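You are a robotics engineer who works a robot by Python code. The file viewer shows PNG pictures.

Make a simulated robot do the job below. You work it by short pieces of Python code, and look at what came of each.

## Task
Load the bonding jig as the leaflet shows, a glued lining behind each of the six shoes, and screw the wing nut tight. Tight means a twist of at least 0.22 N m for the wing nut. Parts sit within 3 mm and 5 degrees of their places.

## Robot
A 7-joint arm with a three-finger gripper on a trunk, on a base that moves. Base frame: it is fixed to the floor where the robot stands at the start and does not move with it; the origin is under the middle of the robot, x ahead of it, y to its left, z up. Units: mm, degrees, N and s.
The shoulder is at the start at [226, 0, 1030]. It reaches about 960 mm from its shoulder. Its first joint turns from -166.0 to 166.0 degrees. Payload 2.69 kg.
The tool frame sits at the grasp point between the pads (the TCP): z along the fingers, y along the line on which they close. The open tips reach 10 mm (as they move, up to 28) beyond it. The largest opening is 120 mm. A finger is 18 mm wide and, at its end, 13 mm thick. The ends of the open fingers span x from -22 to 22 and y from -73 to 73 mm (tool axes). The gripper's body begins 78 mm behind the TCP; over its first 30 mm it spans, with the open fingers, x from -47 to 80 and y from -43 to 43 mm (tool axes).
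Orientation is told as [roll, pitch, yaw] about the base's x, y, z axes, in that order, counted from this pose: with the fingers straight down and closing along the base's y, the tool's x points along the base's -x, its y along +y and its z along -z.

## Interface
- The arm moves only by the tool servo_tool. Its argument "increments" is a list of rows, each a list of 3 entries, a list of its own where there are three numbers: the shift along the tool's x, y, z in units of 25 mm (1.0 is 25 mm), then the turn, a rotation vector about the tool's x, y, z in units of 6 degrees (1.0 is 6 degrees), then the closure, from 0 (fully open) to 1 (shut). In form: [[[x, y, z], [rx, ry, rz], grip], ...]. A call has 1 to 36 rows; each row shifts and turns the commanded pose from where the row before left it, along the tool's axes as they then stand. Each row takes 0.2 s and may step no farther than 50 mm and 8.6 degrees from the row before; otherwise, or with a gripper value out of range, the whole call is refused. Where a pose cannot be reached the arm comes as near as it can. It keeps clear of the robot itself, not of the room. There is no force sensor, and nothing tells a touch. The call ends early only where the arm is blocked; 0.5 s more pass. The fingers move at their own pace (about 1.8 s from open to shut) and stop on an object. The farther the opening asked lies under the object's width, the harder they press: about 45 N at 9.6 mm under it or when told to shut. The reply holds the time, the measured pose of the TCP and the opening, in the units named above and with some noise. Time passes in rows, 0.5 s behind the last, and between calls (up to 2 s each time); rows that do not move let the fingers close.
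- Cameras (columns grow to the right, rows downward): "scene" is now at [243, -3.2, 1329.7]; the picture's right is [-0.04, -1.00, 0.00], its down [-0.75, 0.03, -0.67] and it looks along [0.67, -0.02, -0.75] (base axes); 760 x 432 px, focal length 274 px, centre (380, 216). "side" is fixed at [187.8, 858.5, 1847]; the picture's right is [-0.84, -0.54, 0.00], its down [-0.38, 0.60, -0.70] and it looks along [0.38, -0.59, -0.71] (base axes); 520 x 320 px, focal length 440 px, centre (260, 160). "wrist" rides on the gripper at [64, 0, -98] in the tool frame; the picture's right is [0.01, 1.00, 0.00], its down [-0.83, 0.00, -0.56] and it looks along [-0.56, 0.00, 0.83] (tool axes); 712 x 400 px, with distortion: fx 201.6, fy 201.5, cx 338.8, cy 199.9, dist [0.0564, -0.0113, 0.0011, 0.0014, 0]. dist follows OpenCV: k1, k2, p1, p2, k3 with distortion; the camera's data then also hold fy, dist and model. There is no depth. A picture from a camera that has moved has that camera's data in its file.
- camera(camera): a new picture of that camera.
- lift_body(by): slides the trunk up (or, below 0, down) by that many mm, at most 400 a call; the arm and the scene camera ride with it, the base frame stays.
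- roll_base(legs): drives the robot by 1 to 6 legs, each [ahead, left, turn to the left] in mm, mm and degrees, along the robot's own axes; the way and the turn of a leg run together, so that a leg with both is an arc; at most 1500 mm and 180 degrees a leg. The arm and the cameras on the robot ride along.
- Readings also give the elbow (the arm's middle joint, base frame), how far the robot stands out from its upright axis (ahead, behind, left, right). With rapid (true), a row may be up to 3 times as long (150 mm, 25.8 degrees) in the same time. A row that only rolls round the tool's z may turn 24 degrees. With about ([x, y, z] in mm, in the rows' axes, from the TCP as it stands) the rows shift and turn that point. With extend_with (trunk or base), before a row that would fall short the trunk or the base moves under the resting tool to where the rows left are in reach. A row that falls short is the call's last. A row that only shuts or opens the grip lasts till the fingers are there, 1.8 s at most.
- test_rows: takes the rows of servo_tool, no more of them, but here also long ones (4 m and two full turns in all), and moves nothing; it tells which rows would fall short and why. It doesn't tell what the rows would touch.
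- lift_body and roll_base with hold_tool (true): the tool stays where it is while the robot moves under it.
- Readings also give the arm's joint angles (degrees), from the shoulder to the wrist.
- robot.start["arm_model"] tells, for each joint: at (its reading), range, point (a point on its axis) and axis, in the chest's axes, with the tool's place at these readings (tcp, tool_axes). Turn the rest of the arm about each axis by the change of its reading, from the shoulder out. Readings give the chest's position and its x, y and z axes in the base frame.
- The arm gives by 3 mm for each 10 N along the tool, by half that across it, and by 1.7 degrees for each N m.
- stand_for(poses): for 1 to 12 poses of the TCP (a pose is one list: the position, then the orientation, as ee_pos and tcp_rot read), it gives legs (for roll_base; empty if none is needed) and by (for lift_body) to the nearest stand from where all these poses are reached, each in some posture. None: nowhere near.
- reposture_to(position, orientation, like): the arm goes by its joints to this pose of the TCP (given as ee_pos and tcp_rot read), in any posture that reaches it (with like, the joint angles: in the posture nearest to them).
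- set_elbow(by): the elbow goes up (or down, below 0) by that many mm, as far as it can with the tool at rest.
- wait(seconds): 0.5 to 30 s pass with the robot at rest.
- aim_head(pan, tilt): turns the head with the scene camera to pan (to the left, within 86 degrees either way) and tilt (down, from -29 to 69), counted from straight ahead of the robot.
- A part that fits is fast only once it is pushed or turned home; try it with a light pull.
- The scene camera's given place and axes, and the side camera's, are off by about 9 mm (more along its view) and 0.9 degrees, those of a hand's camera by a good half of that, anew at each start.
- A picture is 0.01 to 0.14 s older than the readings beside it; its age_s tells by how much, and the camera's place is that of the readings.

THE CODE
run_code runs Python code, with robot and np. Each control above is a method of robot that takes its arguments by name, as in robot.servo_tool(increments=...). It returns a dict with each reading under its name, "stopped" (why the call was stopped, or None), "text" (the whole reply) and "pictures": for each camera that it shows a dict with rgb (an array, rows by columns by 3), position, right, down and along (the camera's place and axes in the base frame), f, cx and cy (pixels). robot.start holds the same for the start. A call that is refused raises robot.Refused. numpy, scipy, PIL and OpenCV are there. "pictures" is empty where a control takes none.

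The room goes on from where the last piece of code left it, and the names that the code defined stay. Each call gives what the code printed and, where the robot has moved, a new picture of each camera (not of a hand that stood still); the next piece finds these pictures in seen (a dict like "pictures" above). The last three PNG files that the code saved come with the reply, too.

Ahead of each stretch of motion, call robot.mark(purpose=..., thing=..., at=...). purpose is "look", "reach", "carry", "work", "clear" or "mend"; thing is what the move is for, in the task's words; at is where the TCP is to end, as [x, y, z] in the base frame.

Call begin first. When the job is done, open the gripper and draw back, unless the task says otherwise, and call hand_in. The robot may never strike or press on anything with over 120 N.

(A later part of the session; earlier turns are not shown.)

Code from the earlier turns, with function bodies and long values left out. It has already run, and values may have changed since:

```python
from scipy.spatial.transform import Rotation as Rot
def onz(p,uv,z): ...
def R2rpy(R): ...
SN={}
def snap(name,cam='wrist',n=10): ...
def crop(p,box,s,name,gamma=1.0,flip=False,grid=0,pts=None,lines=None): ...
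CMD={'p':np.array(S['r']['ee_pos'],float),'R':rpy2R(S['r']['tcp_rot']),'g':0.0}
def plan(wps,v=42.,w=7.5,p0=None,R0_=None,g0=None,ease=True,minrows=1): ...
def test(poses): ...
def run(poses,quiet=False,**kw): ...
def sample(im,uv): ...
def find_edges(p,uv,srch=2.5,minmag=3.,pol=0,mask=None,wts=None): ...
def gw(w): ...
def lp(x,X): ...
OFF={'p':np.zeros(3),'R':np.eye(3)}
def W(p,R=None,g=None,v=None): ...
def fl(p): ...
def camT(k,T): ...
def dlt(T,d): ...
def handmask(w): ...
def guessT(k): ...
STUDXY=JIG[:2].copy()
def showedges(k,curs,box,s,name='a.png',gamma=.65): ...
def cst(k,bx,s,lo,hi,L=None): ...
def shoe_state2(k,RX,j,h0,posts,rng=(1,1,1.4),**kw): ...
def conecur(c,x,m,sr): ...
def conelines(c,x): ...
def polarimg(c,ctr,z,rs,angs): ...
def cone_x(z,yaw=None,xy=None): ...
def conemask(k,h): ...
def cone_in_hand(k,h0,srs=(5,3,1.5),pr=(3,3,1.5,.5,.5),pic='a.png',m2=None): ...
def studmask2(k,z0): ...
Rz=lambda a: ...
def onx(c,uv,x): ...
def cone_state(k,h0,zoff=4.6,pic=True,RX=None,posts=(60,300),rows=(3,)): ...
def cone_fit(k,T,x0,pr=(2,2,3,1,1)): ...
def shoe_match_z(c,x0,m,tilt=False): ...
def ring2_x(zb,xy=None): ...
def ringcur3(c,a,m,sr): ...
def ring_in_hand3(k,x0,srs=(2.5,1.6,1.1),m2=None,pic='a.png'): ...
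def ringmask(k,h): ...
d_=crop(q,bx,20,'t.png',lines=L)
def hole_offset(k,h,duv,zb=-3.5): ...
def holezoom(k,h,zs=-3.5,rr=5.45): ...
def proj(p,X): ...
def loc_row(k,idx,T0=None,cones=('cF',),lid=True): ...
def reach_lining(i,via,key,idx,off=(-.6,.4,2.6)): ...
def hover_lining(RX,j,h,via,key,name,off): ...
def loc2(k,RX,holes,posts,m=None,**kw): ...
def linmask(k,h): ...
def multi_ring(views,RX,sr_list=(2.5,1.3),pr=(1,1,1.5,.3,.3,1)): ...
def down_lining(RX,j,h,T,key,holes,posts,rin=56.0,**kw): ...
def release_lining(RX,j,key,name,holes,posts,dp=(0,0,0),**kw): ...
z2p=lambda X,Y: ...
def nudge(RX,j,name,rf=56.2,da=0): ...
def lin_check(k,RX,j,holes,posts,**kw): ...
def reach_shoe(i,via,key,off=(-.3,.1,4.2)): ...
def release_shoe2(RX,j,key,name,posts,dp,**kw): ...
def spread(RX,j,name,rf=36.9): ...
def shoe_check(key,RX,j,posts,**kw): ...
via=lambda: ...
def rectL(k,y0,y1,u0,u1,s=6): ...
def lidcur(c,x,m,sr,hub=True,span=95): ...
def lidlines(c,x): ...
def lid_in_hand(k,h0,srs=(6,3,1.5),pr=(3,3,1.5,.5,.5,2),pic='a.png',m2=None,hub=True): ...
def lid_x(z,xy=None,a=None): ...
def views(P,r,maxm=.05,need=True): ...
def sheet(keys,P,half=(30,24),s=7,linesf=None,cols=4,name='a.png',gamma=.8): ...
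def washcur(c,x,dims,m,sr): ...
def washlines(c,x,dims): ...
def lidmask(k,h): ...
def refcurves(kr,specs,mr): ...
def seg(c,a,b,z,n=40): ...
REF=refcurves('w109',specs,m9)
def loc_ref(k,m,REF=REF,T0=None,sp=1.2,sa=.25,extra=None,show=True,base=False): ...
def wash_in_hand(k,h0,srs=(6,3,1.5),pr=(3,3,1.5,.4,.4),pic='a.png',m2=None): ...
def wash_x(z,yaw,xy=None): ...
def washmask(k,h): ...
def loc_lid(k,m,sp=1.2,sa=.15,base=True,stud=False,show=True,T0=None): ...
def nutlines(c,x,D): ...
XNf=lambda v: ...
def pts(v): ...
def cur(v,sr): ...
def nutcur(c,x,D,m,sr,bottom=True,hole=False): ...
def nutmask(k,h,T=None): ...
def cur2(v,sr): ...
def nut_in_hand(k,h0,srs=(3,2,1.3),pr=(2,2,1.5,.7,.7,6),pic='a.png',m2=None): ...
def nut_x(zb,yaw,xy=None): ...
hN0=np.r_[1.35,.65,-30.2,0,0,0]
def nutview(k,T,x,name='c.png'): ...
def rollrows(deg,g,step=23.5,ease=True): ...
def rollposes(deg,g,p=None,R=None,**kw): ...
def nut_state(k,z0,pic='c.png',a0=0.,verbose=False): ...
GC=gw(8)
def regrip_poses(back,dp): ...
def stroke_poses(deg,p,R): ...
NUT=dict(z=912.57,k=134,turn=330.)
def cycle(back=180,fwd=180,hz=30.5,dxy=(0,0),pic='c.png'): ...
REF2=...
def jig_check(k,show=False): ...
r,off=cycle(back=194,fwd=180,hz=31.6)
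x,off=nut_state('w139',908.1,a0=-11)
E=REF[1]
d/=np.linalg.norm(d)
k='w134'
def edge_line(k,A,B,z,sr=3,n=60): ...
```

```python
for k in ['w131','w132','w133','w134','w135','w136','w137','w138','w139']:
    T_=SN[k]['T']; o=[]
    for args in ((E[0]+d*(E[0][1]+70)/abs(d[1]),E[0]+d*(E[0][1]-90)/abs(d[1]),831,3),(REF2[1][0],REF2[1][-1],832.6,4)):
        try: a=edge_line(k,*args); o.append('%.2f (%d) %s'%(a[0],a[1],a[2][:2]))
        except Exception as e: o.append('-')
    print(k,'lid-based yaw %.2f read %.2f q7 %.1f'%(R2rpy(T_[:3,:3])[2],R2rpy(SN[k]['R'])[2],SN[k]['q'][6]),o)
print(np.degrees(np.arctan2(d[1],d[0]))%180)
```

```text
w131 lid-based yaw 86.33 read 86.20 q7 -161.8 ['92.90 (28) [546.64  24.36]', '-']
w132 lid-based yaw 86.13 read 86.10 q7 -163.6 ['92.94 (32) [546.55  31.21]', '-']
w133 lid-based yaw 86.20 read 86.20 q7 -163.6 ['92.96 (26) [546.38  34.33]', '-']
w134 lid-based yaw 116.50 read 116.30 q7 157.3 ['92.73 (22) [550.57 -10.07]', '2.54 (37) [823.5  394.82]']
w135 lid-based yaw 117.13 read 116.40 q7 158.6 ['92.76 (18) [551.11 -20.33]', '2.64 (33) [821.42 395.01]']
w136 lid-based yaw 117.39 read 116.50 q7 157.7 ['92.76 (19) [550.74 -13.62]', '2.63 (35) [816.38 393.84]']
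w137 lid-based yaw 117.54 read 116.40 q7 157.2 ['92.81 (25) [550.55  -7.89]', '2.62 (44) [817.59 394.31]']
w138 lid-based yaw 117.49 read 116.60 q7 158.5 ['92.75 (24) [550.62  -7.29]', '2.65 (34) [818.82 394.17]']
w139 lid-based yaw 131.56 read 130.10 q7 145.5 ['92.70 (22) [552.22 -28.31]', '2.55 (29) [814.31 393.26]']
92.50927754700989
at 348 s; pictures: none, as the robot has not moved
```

```python
def look_nut(z,a0,pic='c.png'):
    NUT['k']+=1; k='w%d'%NUT['k']; snap(k); OFF['p']=np.array([.8,-1.,2.6])
    T0=guessT(k); T0=dlt(T0,np.r_[0,0,0,0,0,NUT.get('dy',1.2)])
    import io,contextlib
    with contextlib.redirect_stdout(io.StringIO()): T=loc_lid(k,nutmask(k,np.r_[hN0[:5],a0]),show=False,sp=2,sa=.3,T0=T0)
    best=None
    for a in ([a0] if np.isscalar(a0) else a0):
        x,off=nut_state(k,z,pic=pic,a0=a)
    cy=R2rpy(CMD['R'])[2]; print('  yaw true-cmd %.2f read-cmd %.2f width %.1f'%((R2rpy(T[:3,:3])[2]-cy+180)%360-180,(R2rpy(SN[k]['R'])[2]-cy+180)%360-180,SN[k]['width']))
    NUT['off']=off; NUT['zfit']=x[2]; return x,off
def cycle(back=180,fwd=180,hz=32.5,dxy=(0,0)):
    dz=NUT['z']+hz-3.8-CMD['p'][2]
    ps=regrip_poses(back,[*dxy,dz]); ps+=stroke_poses(fwd,ps[-1][0],ps[-1][1])
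    robot.mark(purpose='work',thing='wing nut',at=fl([*STUDXY,NUT['z']+hz-fwd/360*1.5]))
    r=run(ps); NUT['turn']+=fwd; NUT['z']-=fwd/360*1.5
    return look_nut(NUT['z'],NUT['off']-(back-180))
x,off=cycle()
```

```text
t 354.2 pos [649.6, 58.5, 936.9] rot [0.0, -0.3, 130.4] w 17.4 err [0.1  0.25 0.07] [0.23 0.19 0.4 ] q [38.7, 115.3, -60.2, 125.3, -52.0, 96.6, 145.5] elb [661.0, -300.8, 1108.7] chest [291.9, -124.4, 938.1]
w140 nut bottom 907.42 angle 119.3 offset to hand -12.3  h_z -31.97  o [-0.01  0.01] true-cmd [ 0.39 -0.56  2.55]
  yaw true-cmd 1.67 read-cmd 0.40 width 17.4
at 354 s; pictures: scene, wrist, side, c.png
```

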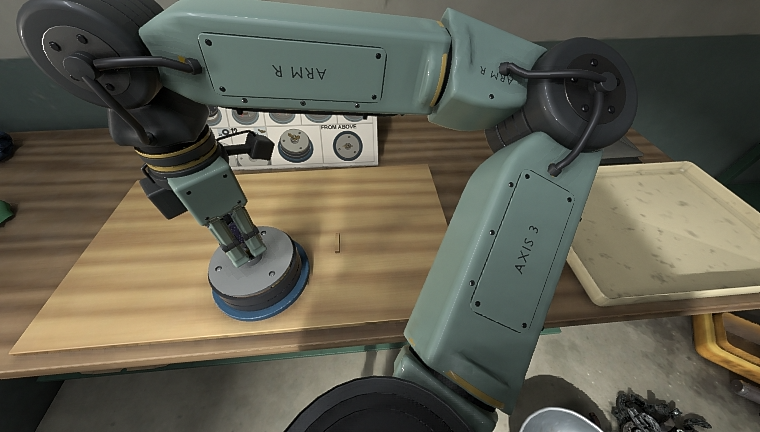

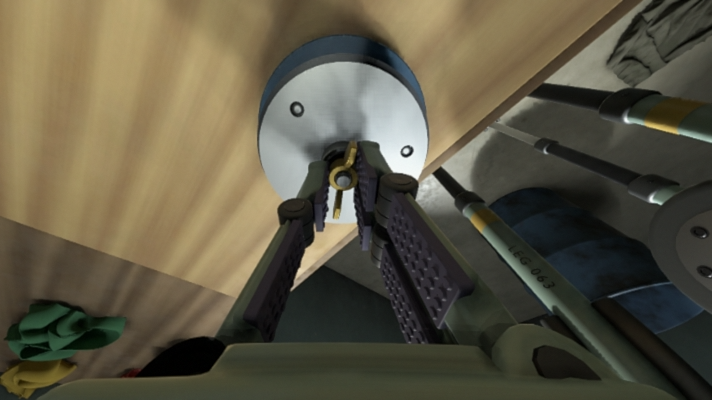

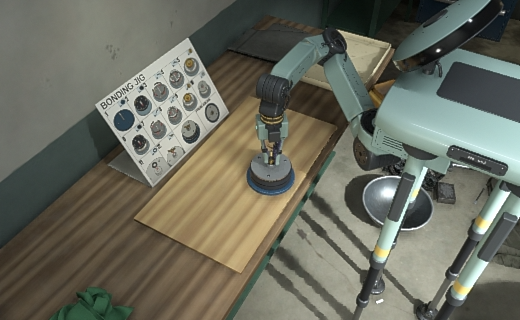

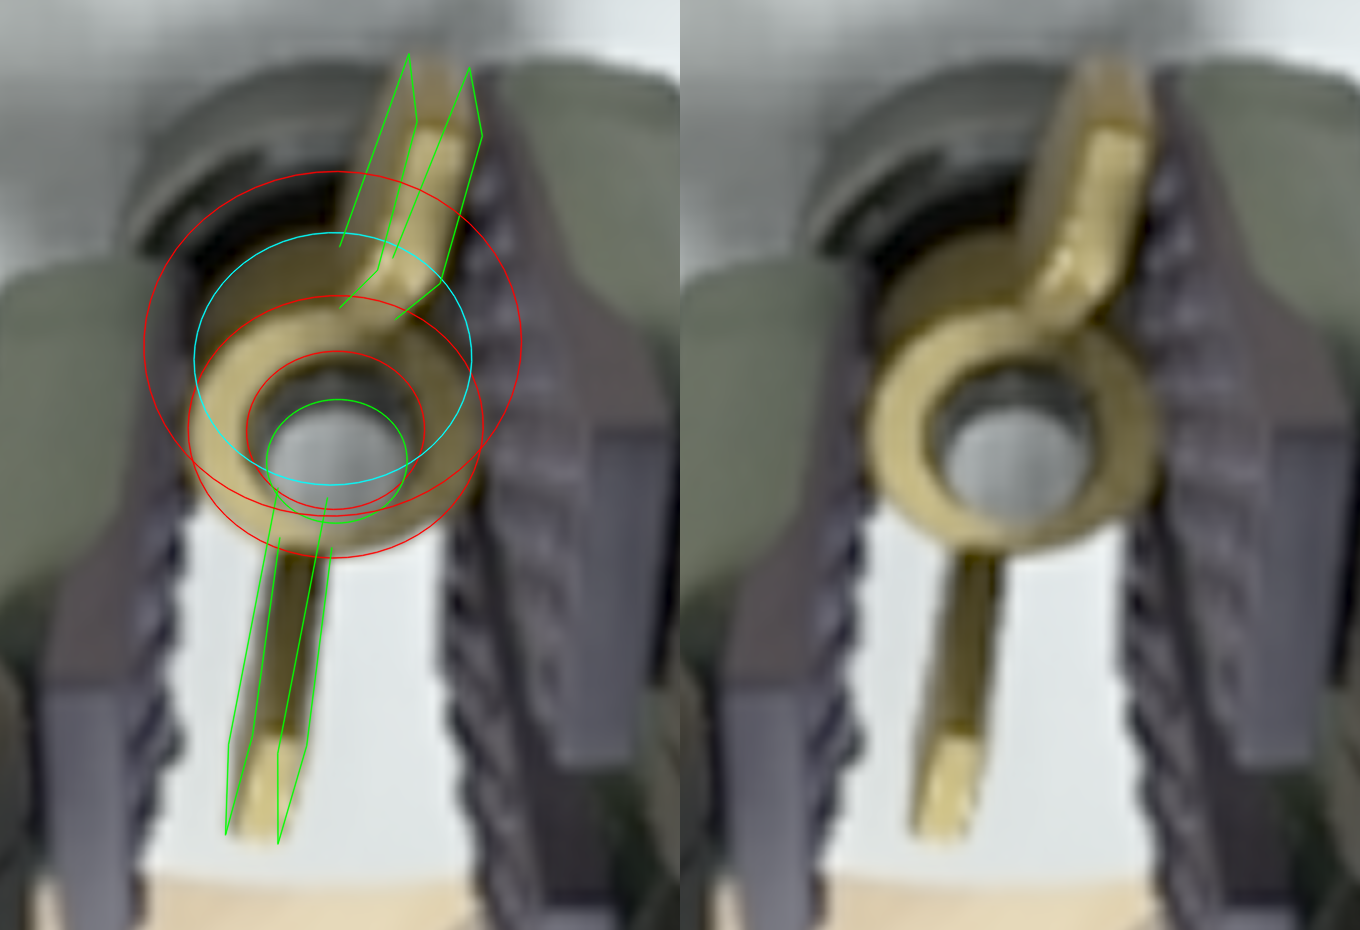

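```python
def step(deg):
    p=CMD['p'].copy(); R=CMD['R'].copy(); n=int(np.ceil(deg/15)); ps=[(p,R@Rot.from_rotvec([0,0,np.radians(deg*(i+1)/n)]).as_matrix(),GC) for i in range(n)]
    robot.mark(purpose='work',thing='wing nut',at=fl(p+OFF['p']))
    run(ps,quiet=True); NUT['turn']+=deg; NUT['z']-=deg/360*1.5
    return look_any()
def look_any(pic='c.png'):
    """as look_nut, but searches the wing angle first"""
    NUT['k']+=1; k='w%d'%NUT['k']; snap(k); OFF['p']=np.array([.6,-.8,2.8])
    T0=dlt(guessT(k),np.r_[0,0,0,0,0,1.2])
    import io,contextlib
    mk=nutmask(k,np.r_[hN0[:5],-12])|nutmask(k,np.r_[hN0[:5],0])|nutmask(k,np.r_[hN0[:5],12])
    with contextlib.redirect_stdout(io.StringIO()): T=loc_lid(k,mk,show=False,sp=2,sa=.3,T0=T0)
    c=camT(k,T); yaw=R2rpy(T[:3,:3])[2]; f=SN[k]['f32']; An=np.arange(-22,22.1,.5); sc=[]
    for a in An:
        x=np.r_[STUDXY,NUT['z'],0,0,yaw+a]; P=lp(x,[[s*r,0,21.4] for s in (1,-1) for r in np.linspace(17.5,23,6)]); v=sample(f,proj(c,P)[None])[0]
        sc.append(((v[:,0]-v[:,2])/(v.sum(1)+30)).mean())
    a0=An[np.argmax(np.convolve(sc,np.ones(9)/9,'same'))]
    x,off=nut_state(k,NUT['z'],pic=pic,a0=a0)
    cy=R2rpy(CMD['R'])[2]; NUT['dyaw']=(R2rpy(T[:3,:3])[2]-cy+180)%360-180
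    print('  coarse %.1f cmd yaw %.1f  yaw true-cmd %.2f read-cmd %.2f width %.1f turned %.0f'%(a0,cy,NUT['dyaw'],(R2rpy(SN[k]['R'])[2]-cy+180)%360-180,SN[k]['width'],NUT['turn']))
    NUT['off']=off; NUT['zfit']=x[2]; return x,off
def cycle(back=180,fwd=180,hz=32.5,dxy=(0,0)):
    dz=NUT['z']+hz-3.8-CMD['p'][2]
    ps=regrip_poses(back,[*dxy,dz]); ps+=stroke_poses(fwd,ps[-1][0],ps[-1][1])
    robot.mark(purpose='work',thing='wing nut',at=fl([*STUDXY,NUT['z']+hz-fwd/360*1.5]))
    r=run(ps); NUT['turn']+=fwd; NUT['z']-=fwd/360*1.5
    return look_any()
NUT['z']=907.40
x,off=cycle(fwd=68,hz=32.6)
for i in range(4):
    if off>-9.5 or NUT['dyaw']>2.4: break
    x,off=step(28)
```

```text
t 359.6 pos [649.2, 57.4, 937.1] rot [-0.4, 0.0, -117.2] w 17.4 err [-0.3  -0.85  0.9 ] [0.19 0.35 0.8 ] q [38.1, 113.9, -59.8, 125.4, -52.6, 97.8, 33.9] elb [664.8, -294.8, 1098.7] chest [291.7, -124.2, 938.5]
w141 nut bottom 907.30 angle -102.6 offset to hand 13.8  h_z -32.01  o [0.15 0.16] true-cmd [-0.09  0.55  3.11]
  coarse 11.5 cmd yaw -118.0  yaw true-cmd 1.55 read-cmd 0.80 width 17.4 turned 1478
at 360 s; pictures: scene, wrist, side, c.png
```

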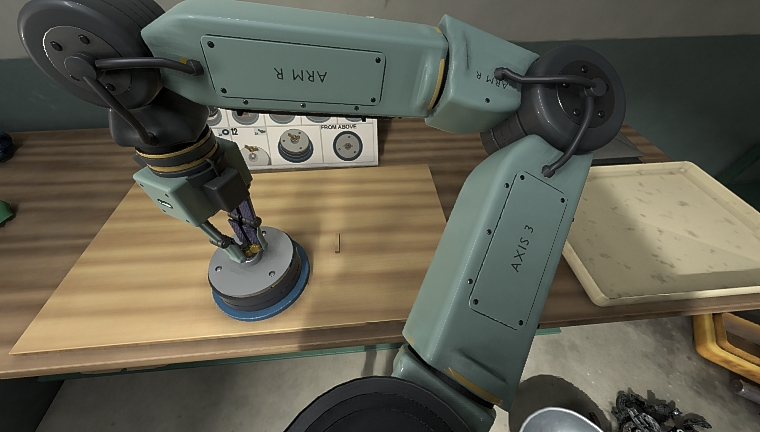

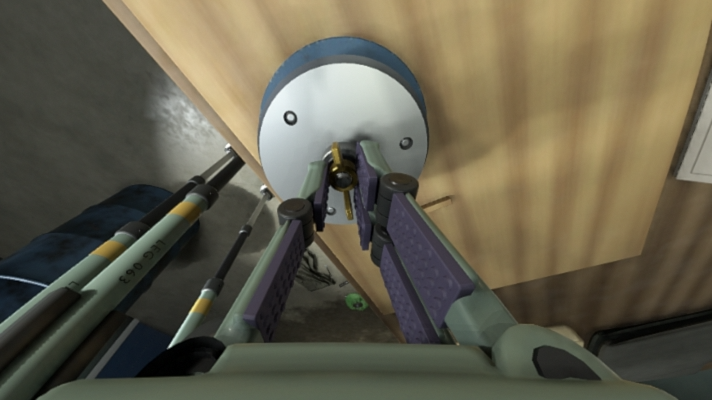

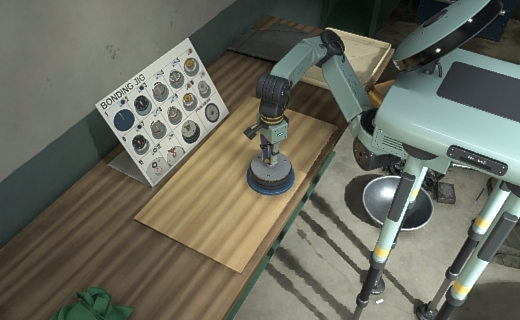

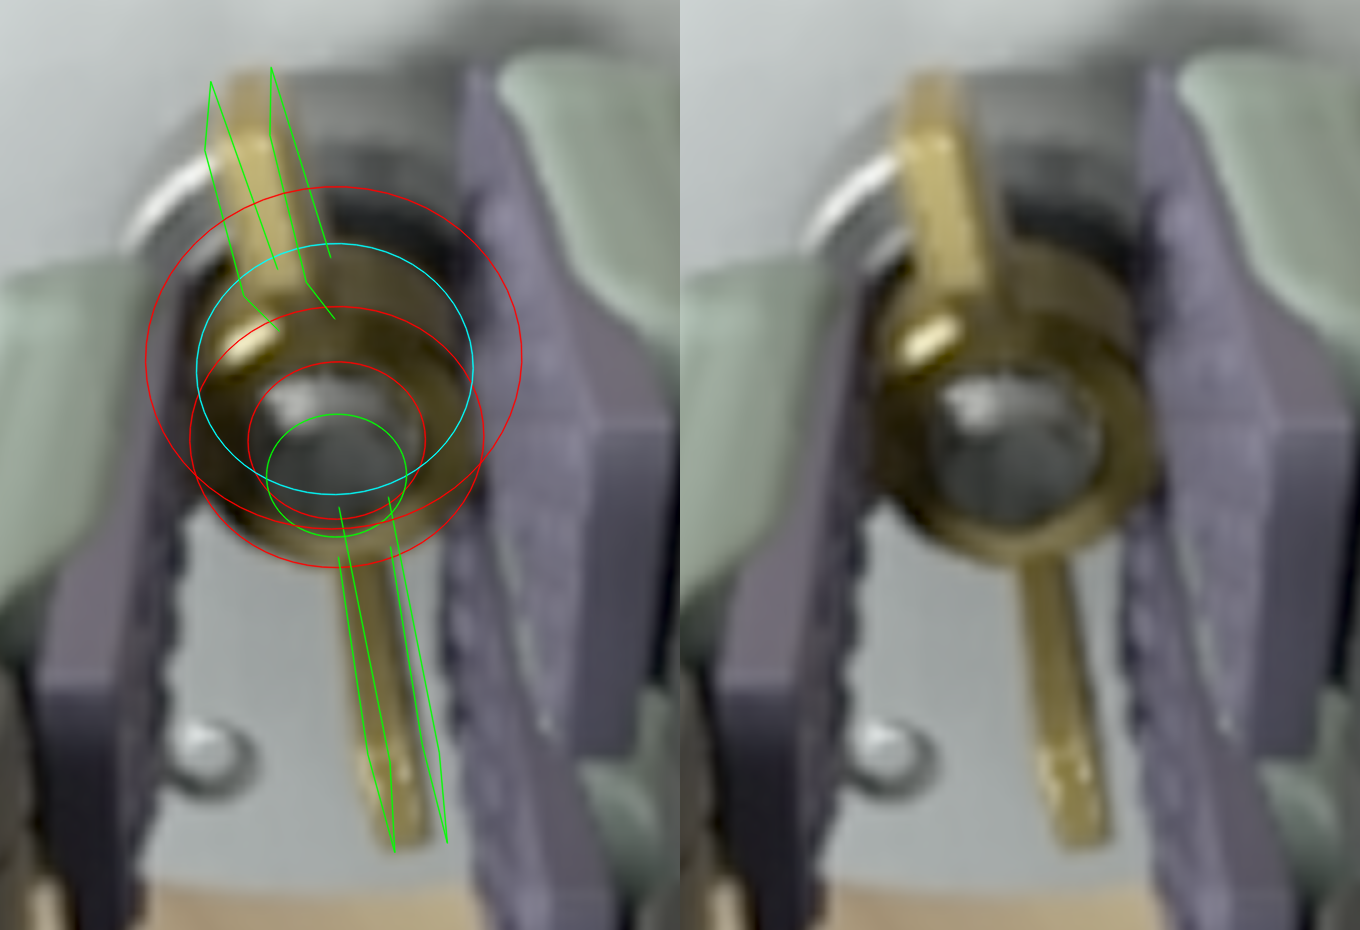

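```python
rs=[robot.camera(camera='wrist') for i in range(6)]
print([ (r.get('tcp_rot'),r.get('joint angles',[0]*7)[6],r.get('time_s')) for r in rs])
def wing_angle(k):
    c=camT(k,SN[k]['T']); yaw=R2rpy(SN[k]['T'][:3,:3])[2]; f=SN[k]['f32']; ys=np.arange(-12,12.01,.05); cs_=[]
    for s in (1,-1):
        x=np.r_[STUDXY,907.25,0,0,yaw+NUT['off']]
        P=np.array([[lp(x,[s*r,y,21.4]) for y in ys[120:-120]] for r in np.linspace(18,22.5,6)]); v=sample(f,proj(c,P.reshape(-1,3)).reshape(*P.shape[:2],2)).mean(0)
        w=np.clip((v[:,0]-v[:,2])-.45*(v[:,0]-v[:,2]).max(),0,None); cs_.append((w*ys[120:-120]).sum()/w.sum())
    da=np.degrees(np.arctan2(cs_[0]-cs_[1],2*20.25)); return yaw+NUT['off']+da,NUT['off']+da
print(wing_angle('w141'))
def bg_yaw(k):
    y=R2rpy(SN[k]['T'][:3,:3])[2]
    a=edge_line(k,E[0]+d_*(E[0][1]-110)/abs(d_[1]),E[0]+d_*(E[0][1]-260)/abs(d_[1]),831,3)
    e=REF[2]; b=edge_line(k,e[0]+(e[0]-e[-1])*.35,e[-1],832.6,4)
    return y,a[0],a[1],b[0],b[1]
d_=(E[-1]-E[0])/np.linalg.norm(E[-1]-E[0]); print(bg_yaw('w141'))
```

```text
[(None, 0, None), (None, 0, None), (None, 0, None), (None, 0, None), (None, 0, None), (None, 0, None)]
(np.float64(-104.59109831469816), np.float64(11.857730509858804))
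(np.float64(-116.44882882455695), np.float64(92.68602130590602), 21, np.float64(2.6125322249475573), 14)
at 360 s; pictures: none, as the robot has not moved
```

```python
TQ=[]
def rec():
    k='w%d'%NUT['k']; wa=wing_angle(k); b=bg_yaw(k); cy=R2rpy(SN[k]['cmd'][1])[2]
    yb=b[0]-((b[1]-92.7)+(b[3]-2.6))/2
    TQ.append((k,round(cy,2),round(b[0]-cy,2),round(yb-cy,2),round(R2rpy(SN[k]['R'])[2]-cy,2),round(wa[0],1),round(wa[1],1),SN[k]['width'],SN[k]['q'][6]))
    for t in TQ: print('%s cmd %.2f lag(lid) %.2f lag(bg) %.2f lag(read) %.2f nut %.1f offset %.1f w %.1f q7 %.1f'%t)
rec()
NUT['z']=907.25+6/360*1.5
x,off=step(6); rec()
```

```text
w141 cmd -118.00 lag(lid) 1.55 lag(bg) 1.55 lag(read) 0.80 nut -104.6 offset 11.9 w 17.4 q7 33.9
w142 nut bottom 907.24 angle -106.2 offset to hand 16.4  h_z -32.14  o [-0.03  0.21] true-cmd [0.01 0.49 3.18]
  coarse 15.0 cmd yaw -124.0  yaw true-cmd 1.35 read-cmd 0.80 width 17.4 turned 1484
w141 cmd -118.00 lag(lid) 1.55 lag(bg) 1.55 lag(read) 0.80 nut -104.6 offset 11.9 w 17.4 q7 33.9
w142 cmd -124.00 lag(lid) 1.35 lag(bg) 1.26 lag(read) 0.80 nut -107.5 offset 15.2 w 17.4 q7 39.0
at 360 s; pictures: scene, wrist, side, c.png
```

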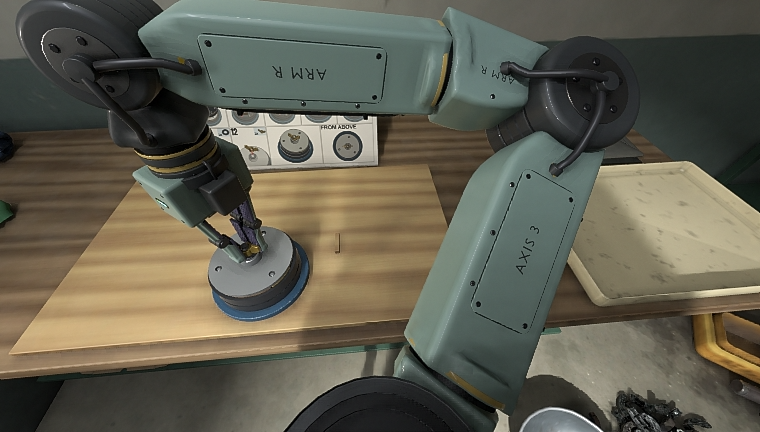

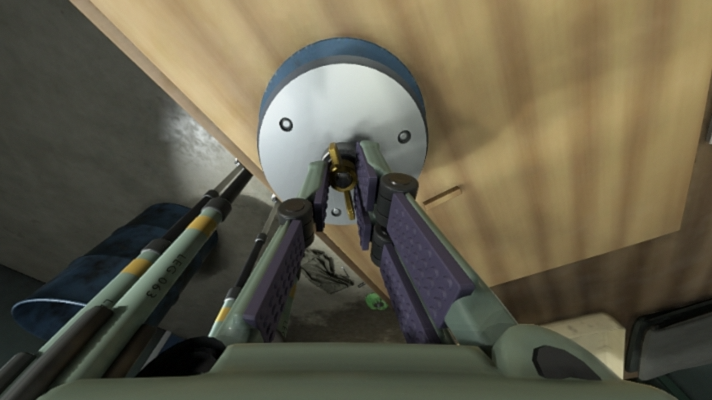

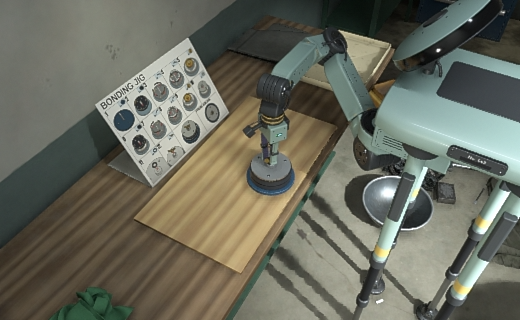

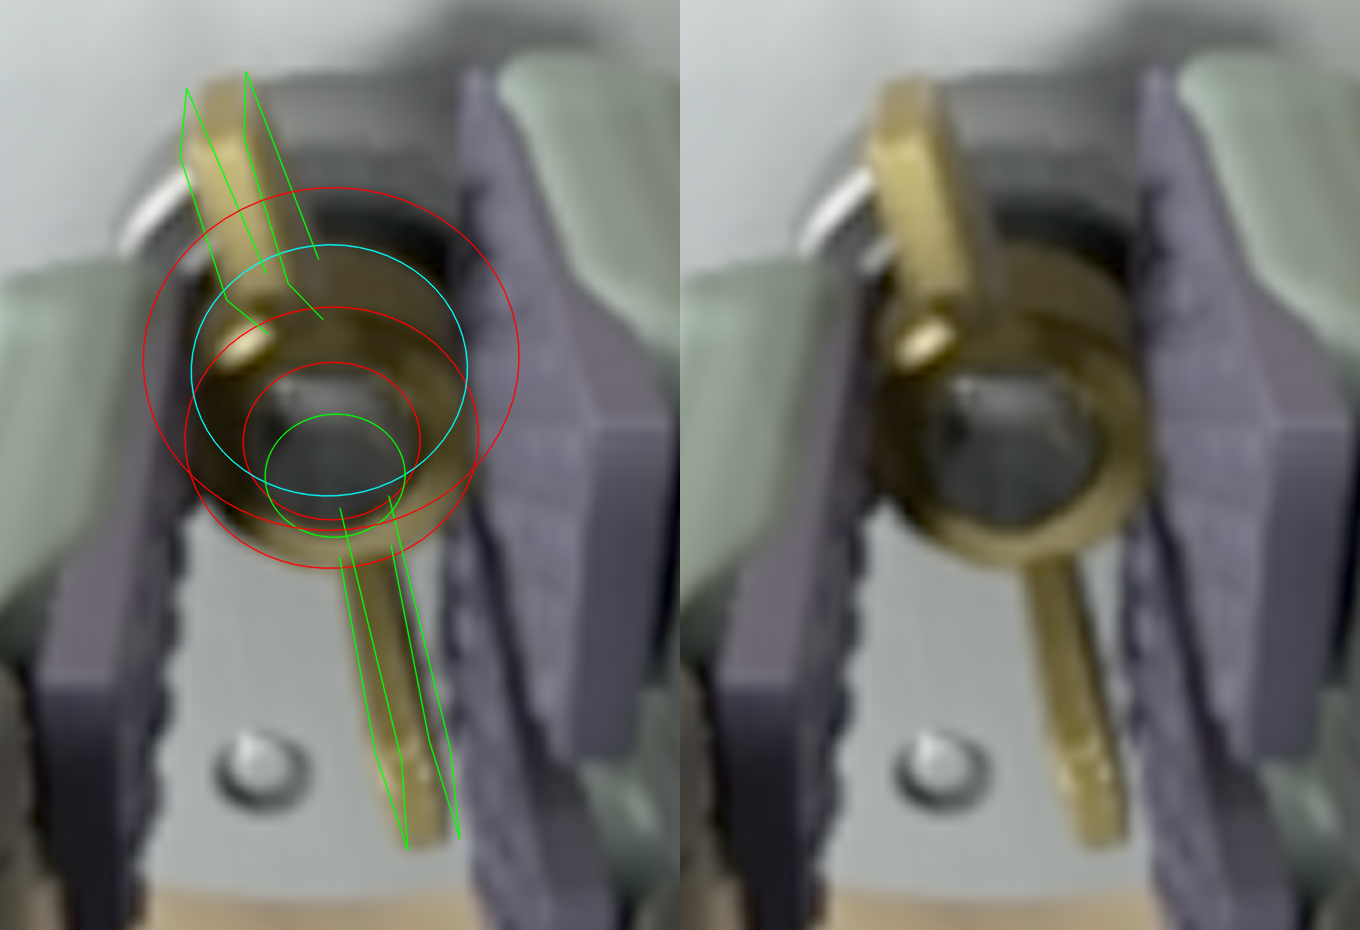

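```python
NUT['z']=907.24+8/360*1.5
x,off=step(8); rec()
```

```text
w143 nut bottom 907.32 angle -112.4 offset to hand 17.7  h_z -32.01  o [-0.09  0.25] true-cmd [0.38 0.46 3.12]
  coarse 16.5 cmd yaw -132.0  yaw true-cmd 1.85 read-cmd 1.30 width 17.4 turned 1492
w141 cmd -118.00 lag(lid) 1.55 lag(bg) 1.55 lag(read) 0.80 nut -104.6 offset 11.9 w 17.4 q7 33.9
w142 cmd -124.00 lag(lid) 1.35 lag(bg) 1.26 lag(read) 0.80 nut -107.5 offset 15.2 w 17.4 q7 39.0
w143 cmd -132.00 lag(lid) 1.85 lag(bg) 1.63 lag(read) 1.30 nut -113.9 offset 16.2 w 17.4 q7 47.9
at 361 s; pictures: scene, wrist, side, c.png
```

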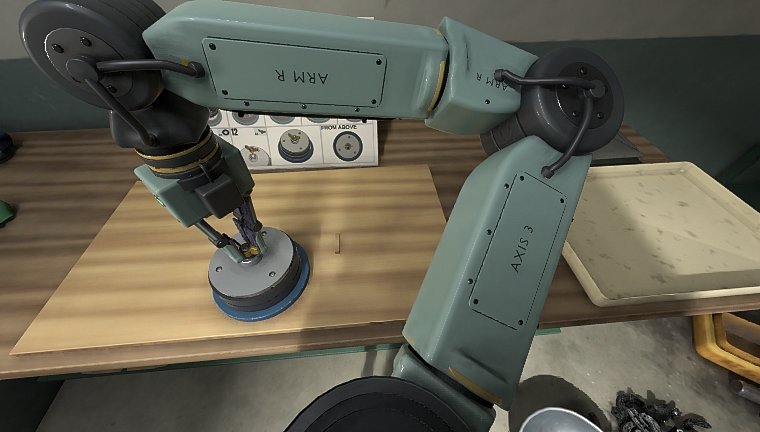

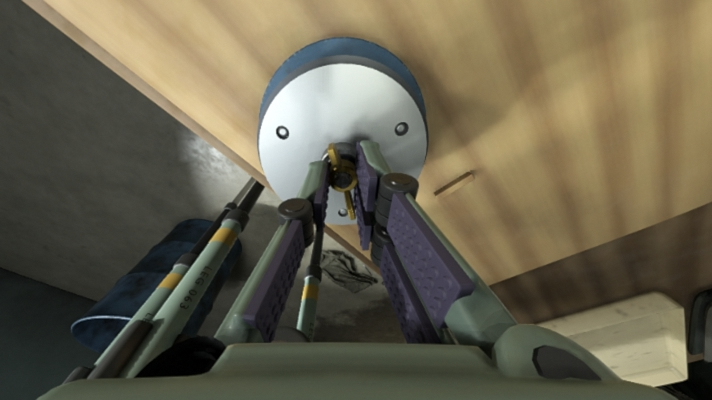

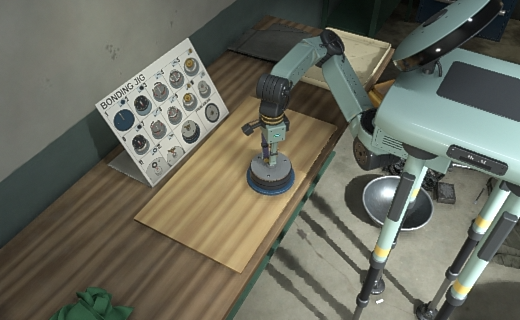

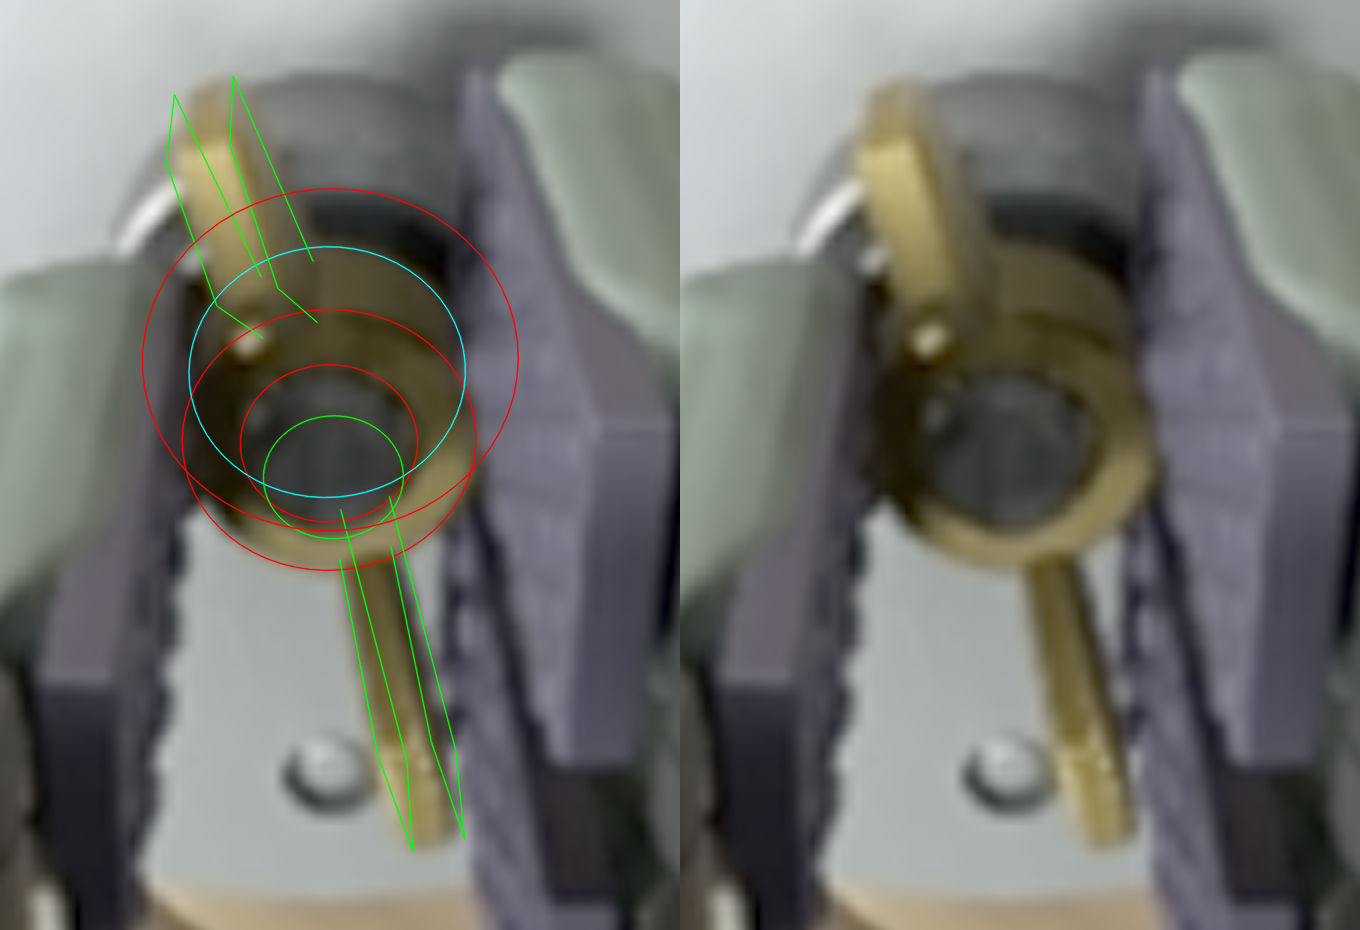

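```python
robot.mark(purpose='clear',thing='wing nut',at=fl(CMD['p']+OFF['p']))
r=run([(CMD['p'].copy(),CMD['R'].copy(),gw(60))])
NUT['z']=907.22
x,off=look_any(); rec()
k='w%d'%NUT['k']; crop(SN[k],(230,20,460,250),5,'a.png',gamma=.8)
```

```text
t 361.5 pos [649.1, 56.7, 937.2] rot [-0.2, -0.1, -131.8] w 59.5 err [-0.4  -1.55  1.  ] [0.06 0.22 0.2 ] q [38.0, 113.8, -59.8, 125.5, -52.8, 98.0, 48.5] elb [667.8, -297.3, 1100.1] chest [292.1, -123.8, 938.2]
w144 nut bottom 907.97 angle -112.9 offset to hand 18.7  h_z -31.51  o [0.07 0.53] true-cmd [ 0.6  -0.33  3.28]
  coarse 17.0 cmd yaw -132.0  yaw true-cmd 0.43 read-cmd 0.20 width 59.5 turned 1492
w141 cmd -118.00 lag(lid) 1.55 lag(bg) 1.55 lag(read) 0.80 nut -104.6 offset 11.9 w 17.4 q7 33.9
w142 cmd -124.00 lag(lid) 1.35 lag(bg) 1.26 lag(read) 0.80 nut -107.5 offset 15.2 w 17.4 q7 39.0
w143 cmd -132.00 lag(lid) 1.85 lag(bg) 1.63 lag(read) 1.30 nut -113.9 offset 16.2 w 17.4 q7 47.9
w144 cmd -132.00 lag(lid) 0.43 lag(bg) 0.22 lag(read) 0.20 nut -114.3 offset 17.2 w 59.5 q7 48.5
at 362 s; pictures: scene, wrist, side, c.png, a.png
```

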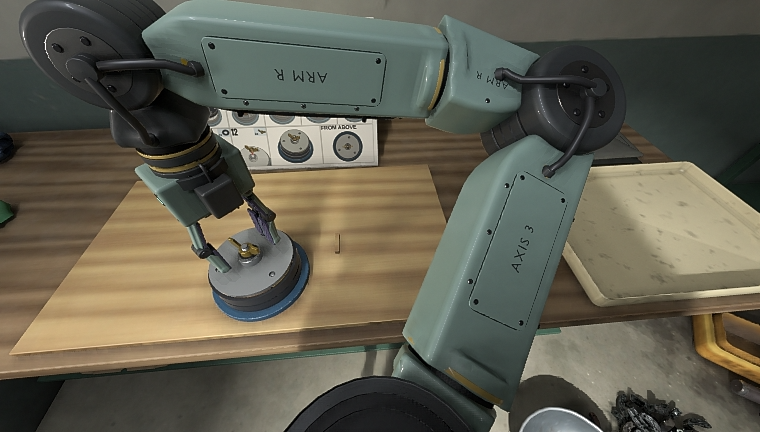

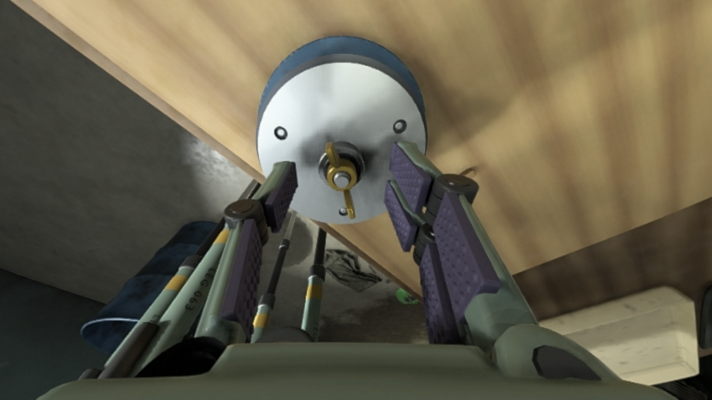

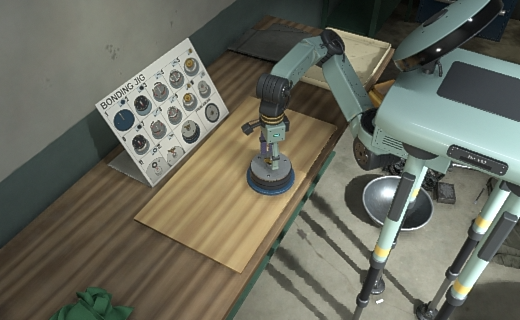

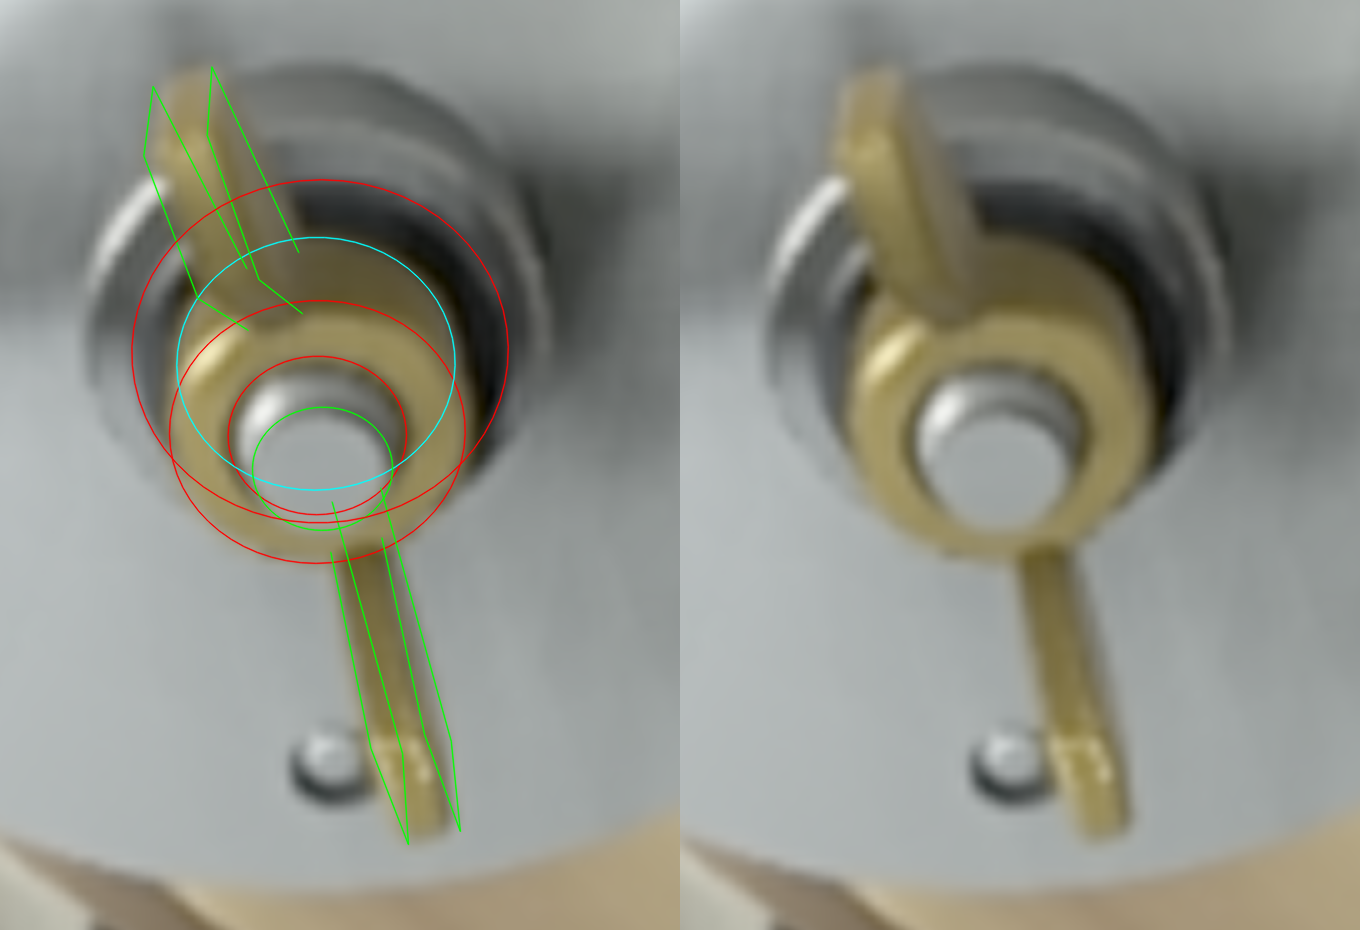

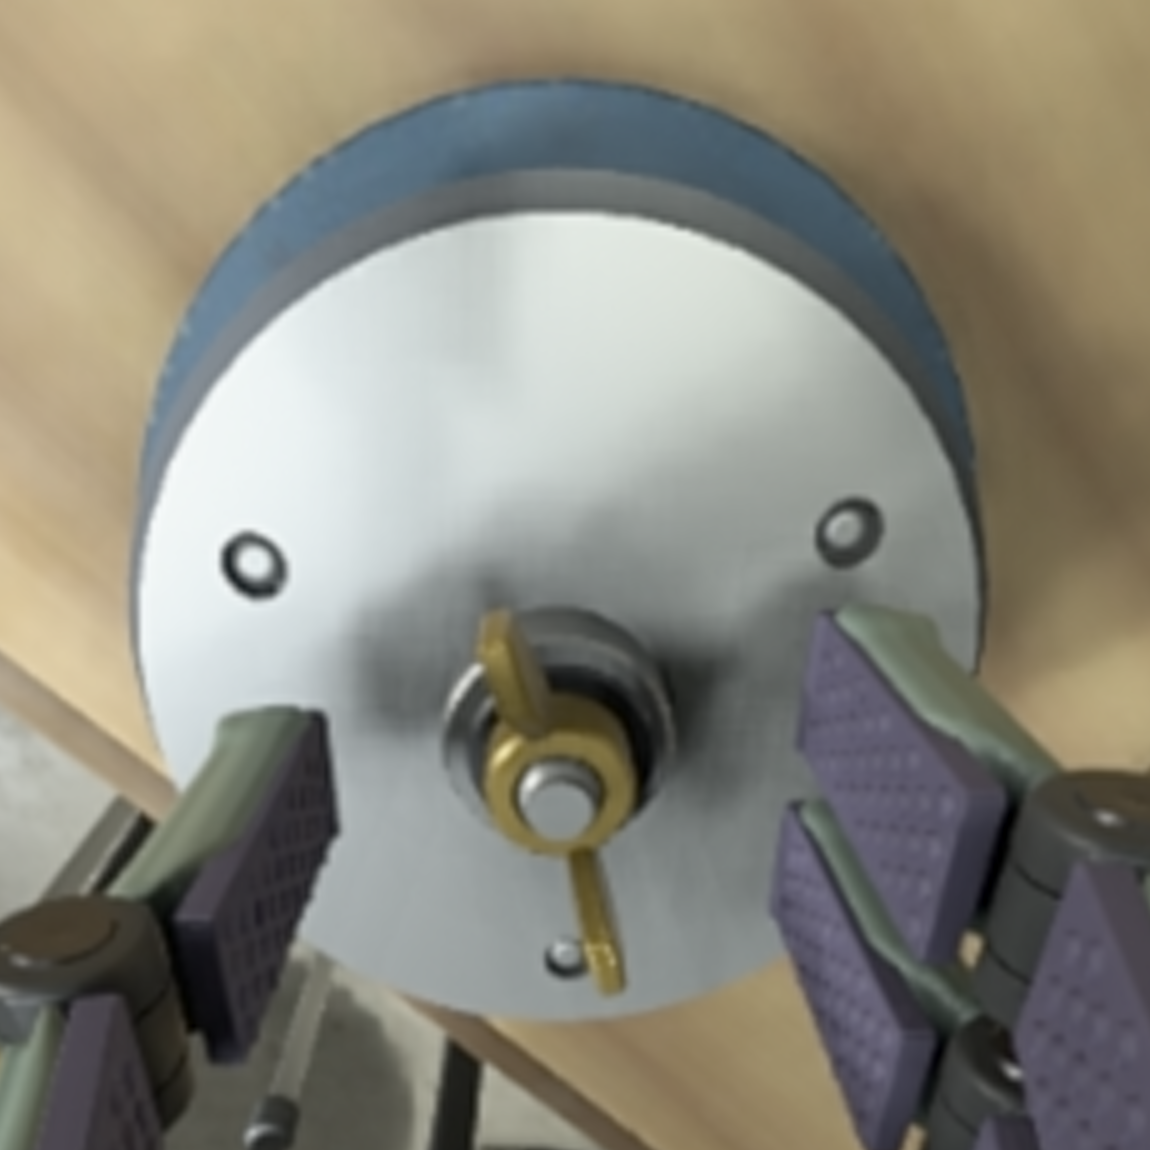

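```python
OFF['p']=np.array([.6,-.3,3.3]); p0=CMD['p']+OFF['p']
pe=np.array([640,10,1085.])
ps=plan([W(p0+[0,0,45],None,gw(85)),W(pe,None,0.)],v=32); r=test(ps)
if 'every row' in r['text']:
    robot.mark(purpose='clear',thing='wing nut',at=fl(pe))
    run(ps)
    snap('w145',n=14); snap('s145','scene',n=20); snap('d145','side',n=14)
    crop(SN['s145'],(195,210,325,335),9,'a.png',gamma=.75)
    u=proj(camT('w145',guessT('w145')),[*STUDXY,900])[0].astype(int); print(u)
    crop(SN['w145'],(u[0]-65,max(u[1]-65,0),u[0]+65,u[1]+60),8,'b.png',gamma=.8)
```

```text
7 rows: every row is in reach
t 363.5 pos [642.0, 7.0, 1082.8] rot [-0.1, 0.3, -131.7] w 119.6 err [ 2.6 -3.3  1.1] [ 0.29 -0.13  0.3 ] q [42.6, 120.2, -43.2, 109.5, -40.9, 114.9, 43.7] elb [629.2, -306.6, 1138.3] chest [291.8, -124.3, 936.3]
[318  80]
at 364 s; pictures: scene, wrist, side, a.png, b.png
```

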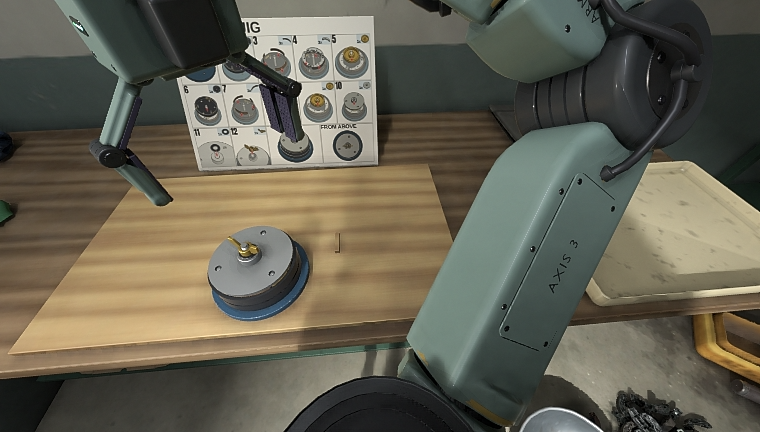

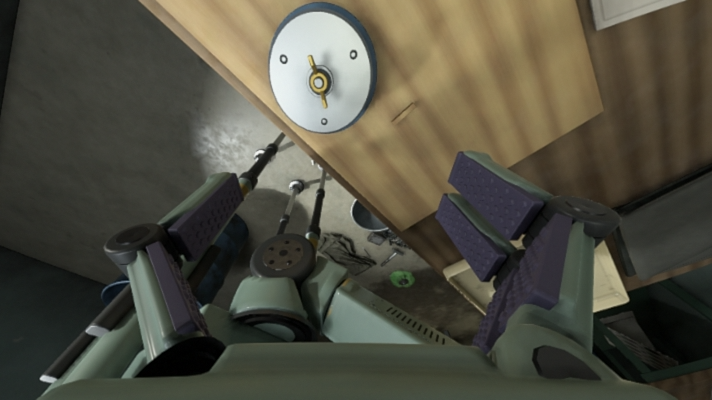

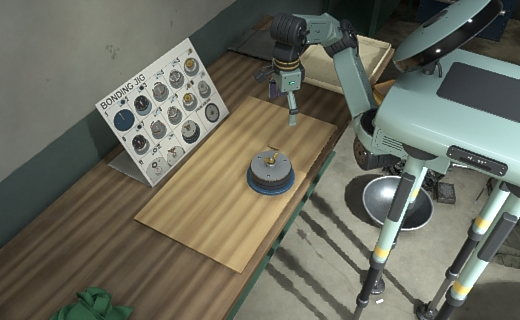

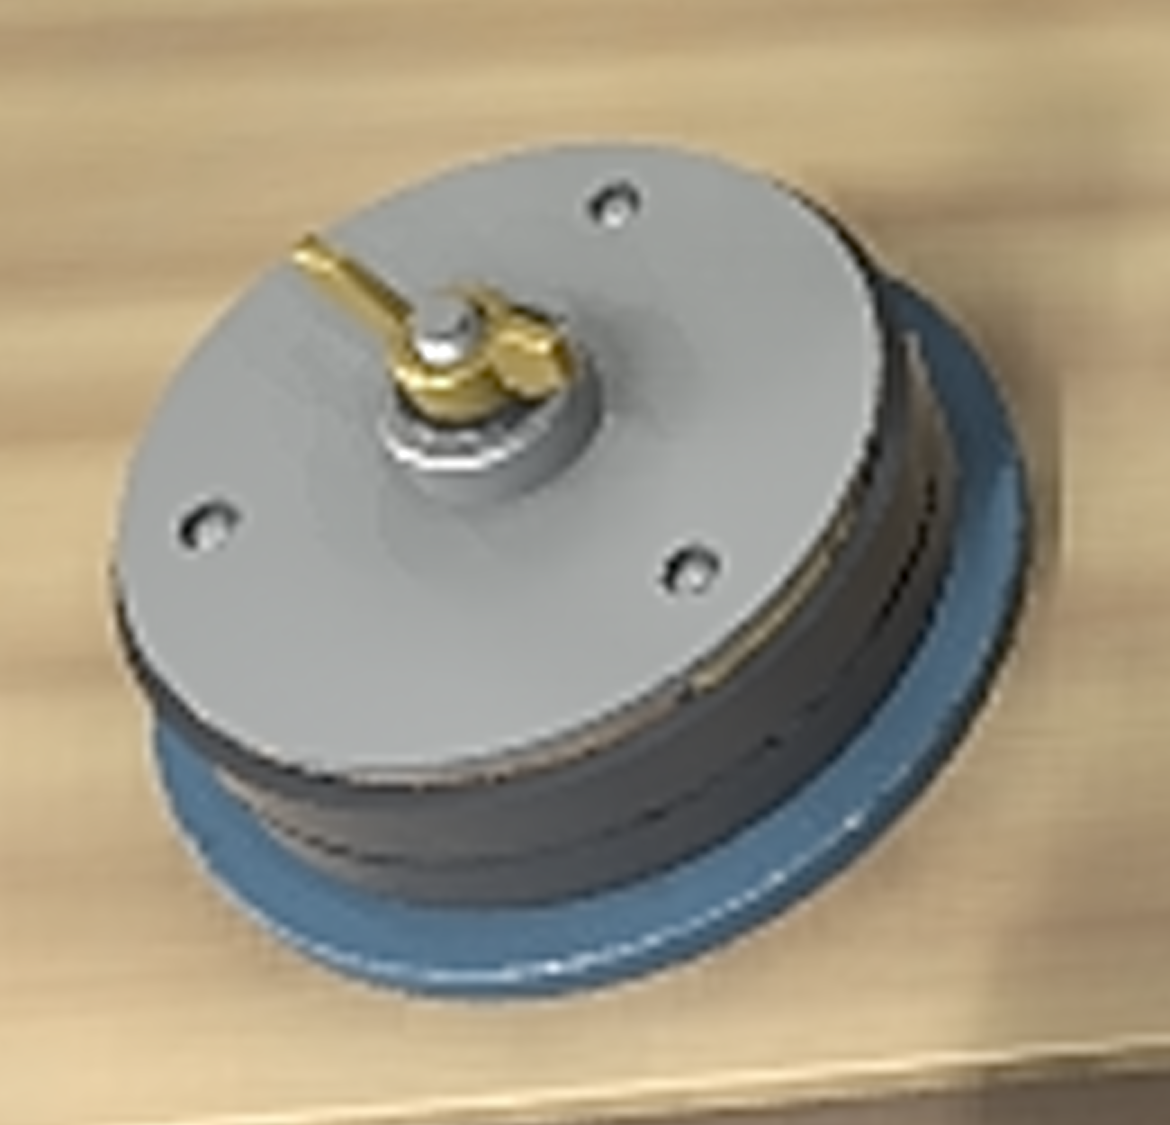

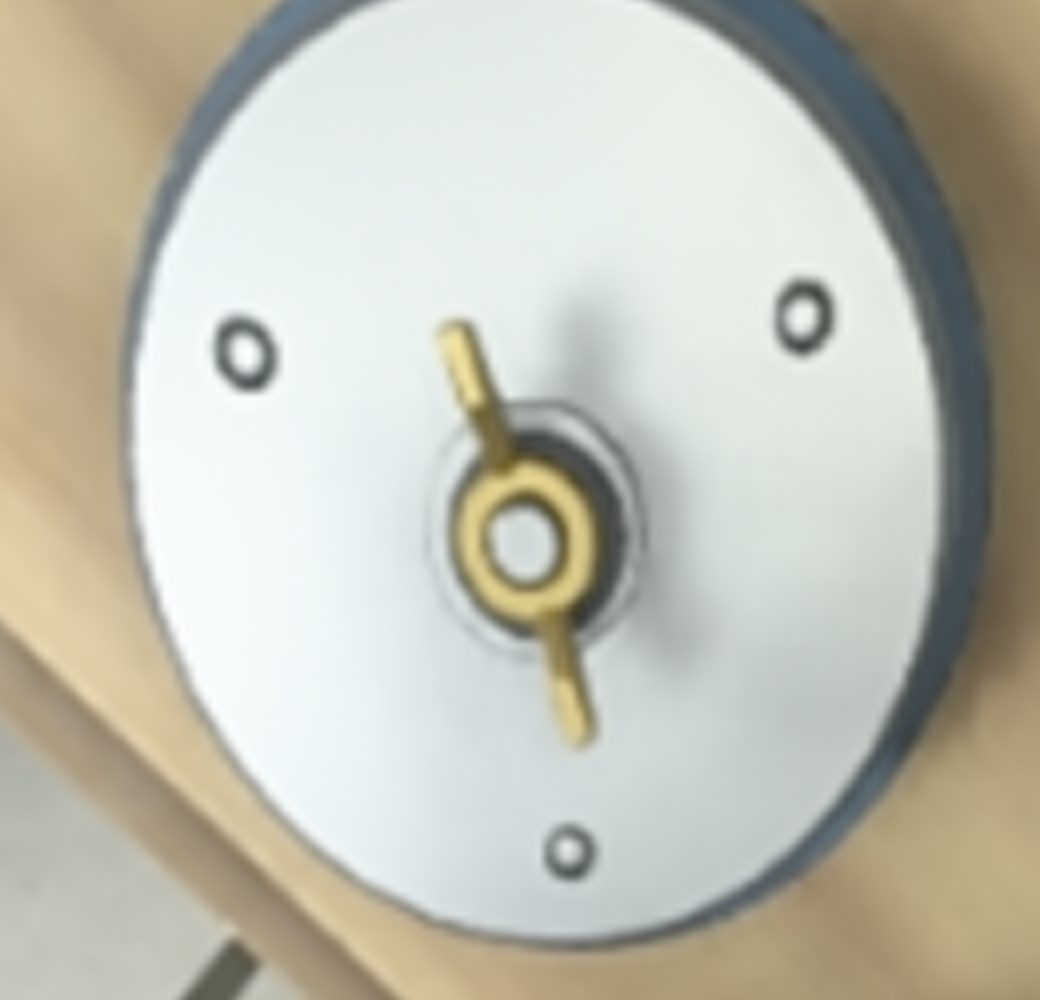

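Request:
hand_in()

```text
Handed in.
```

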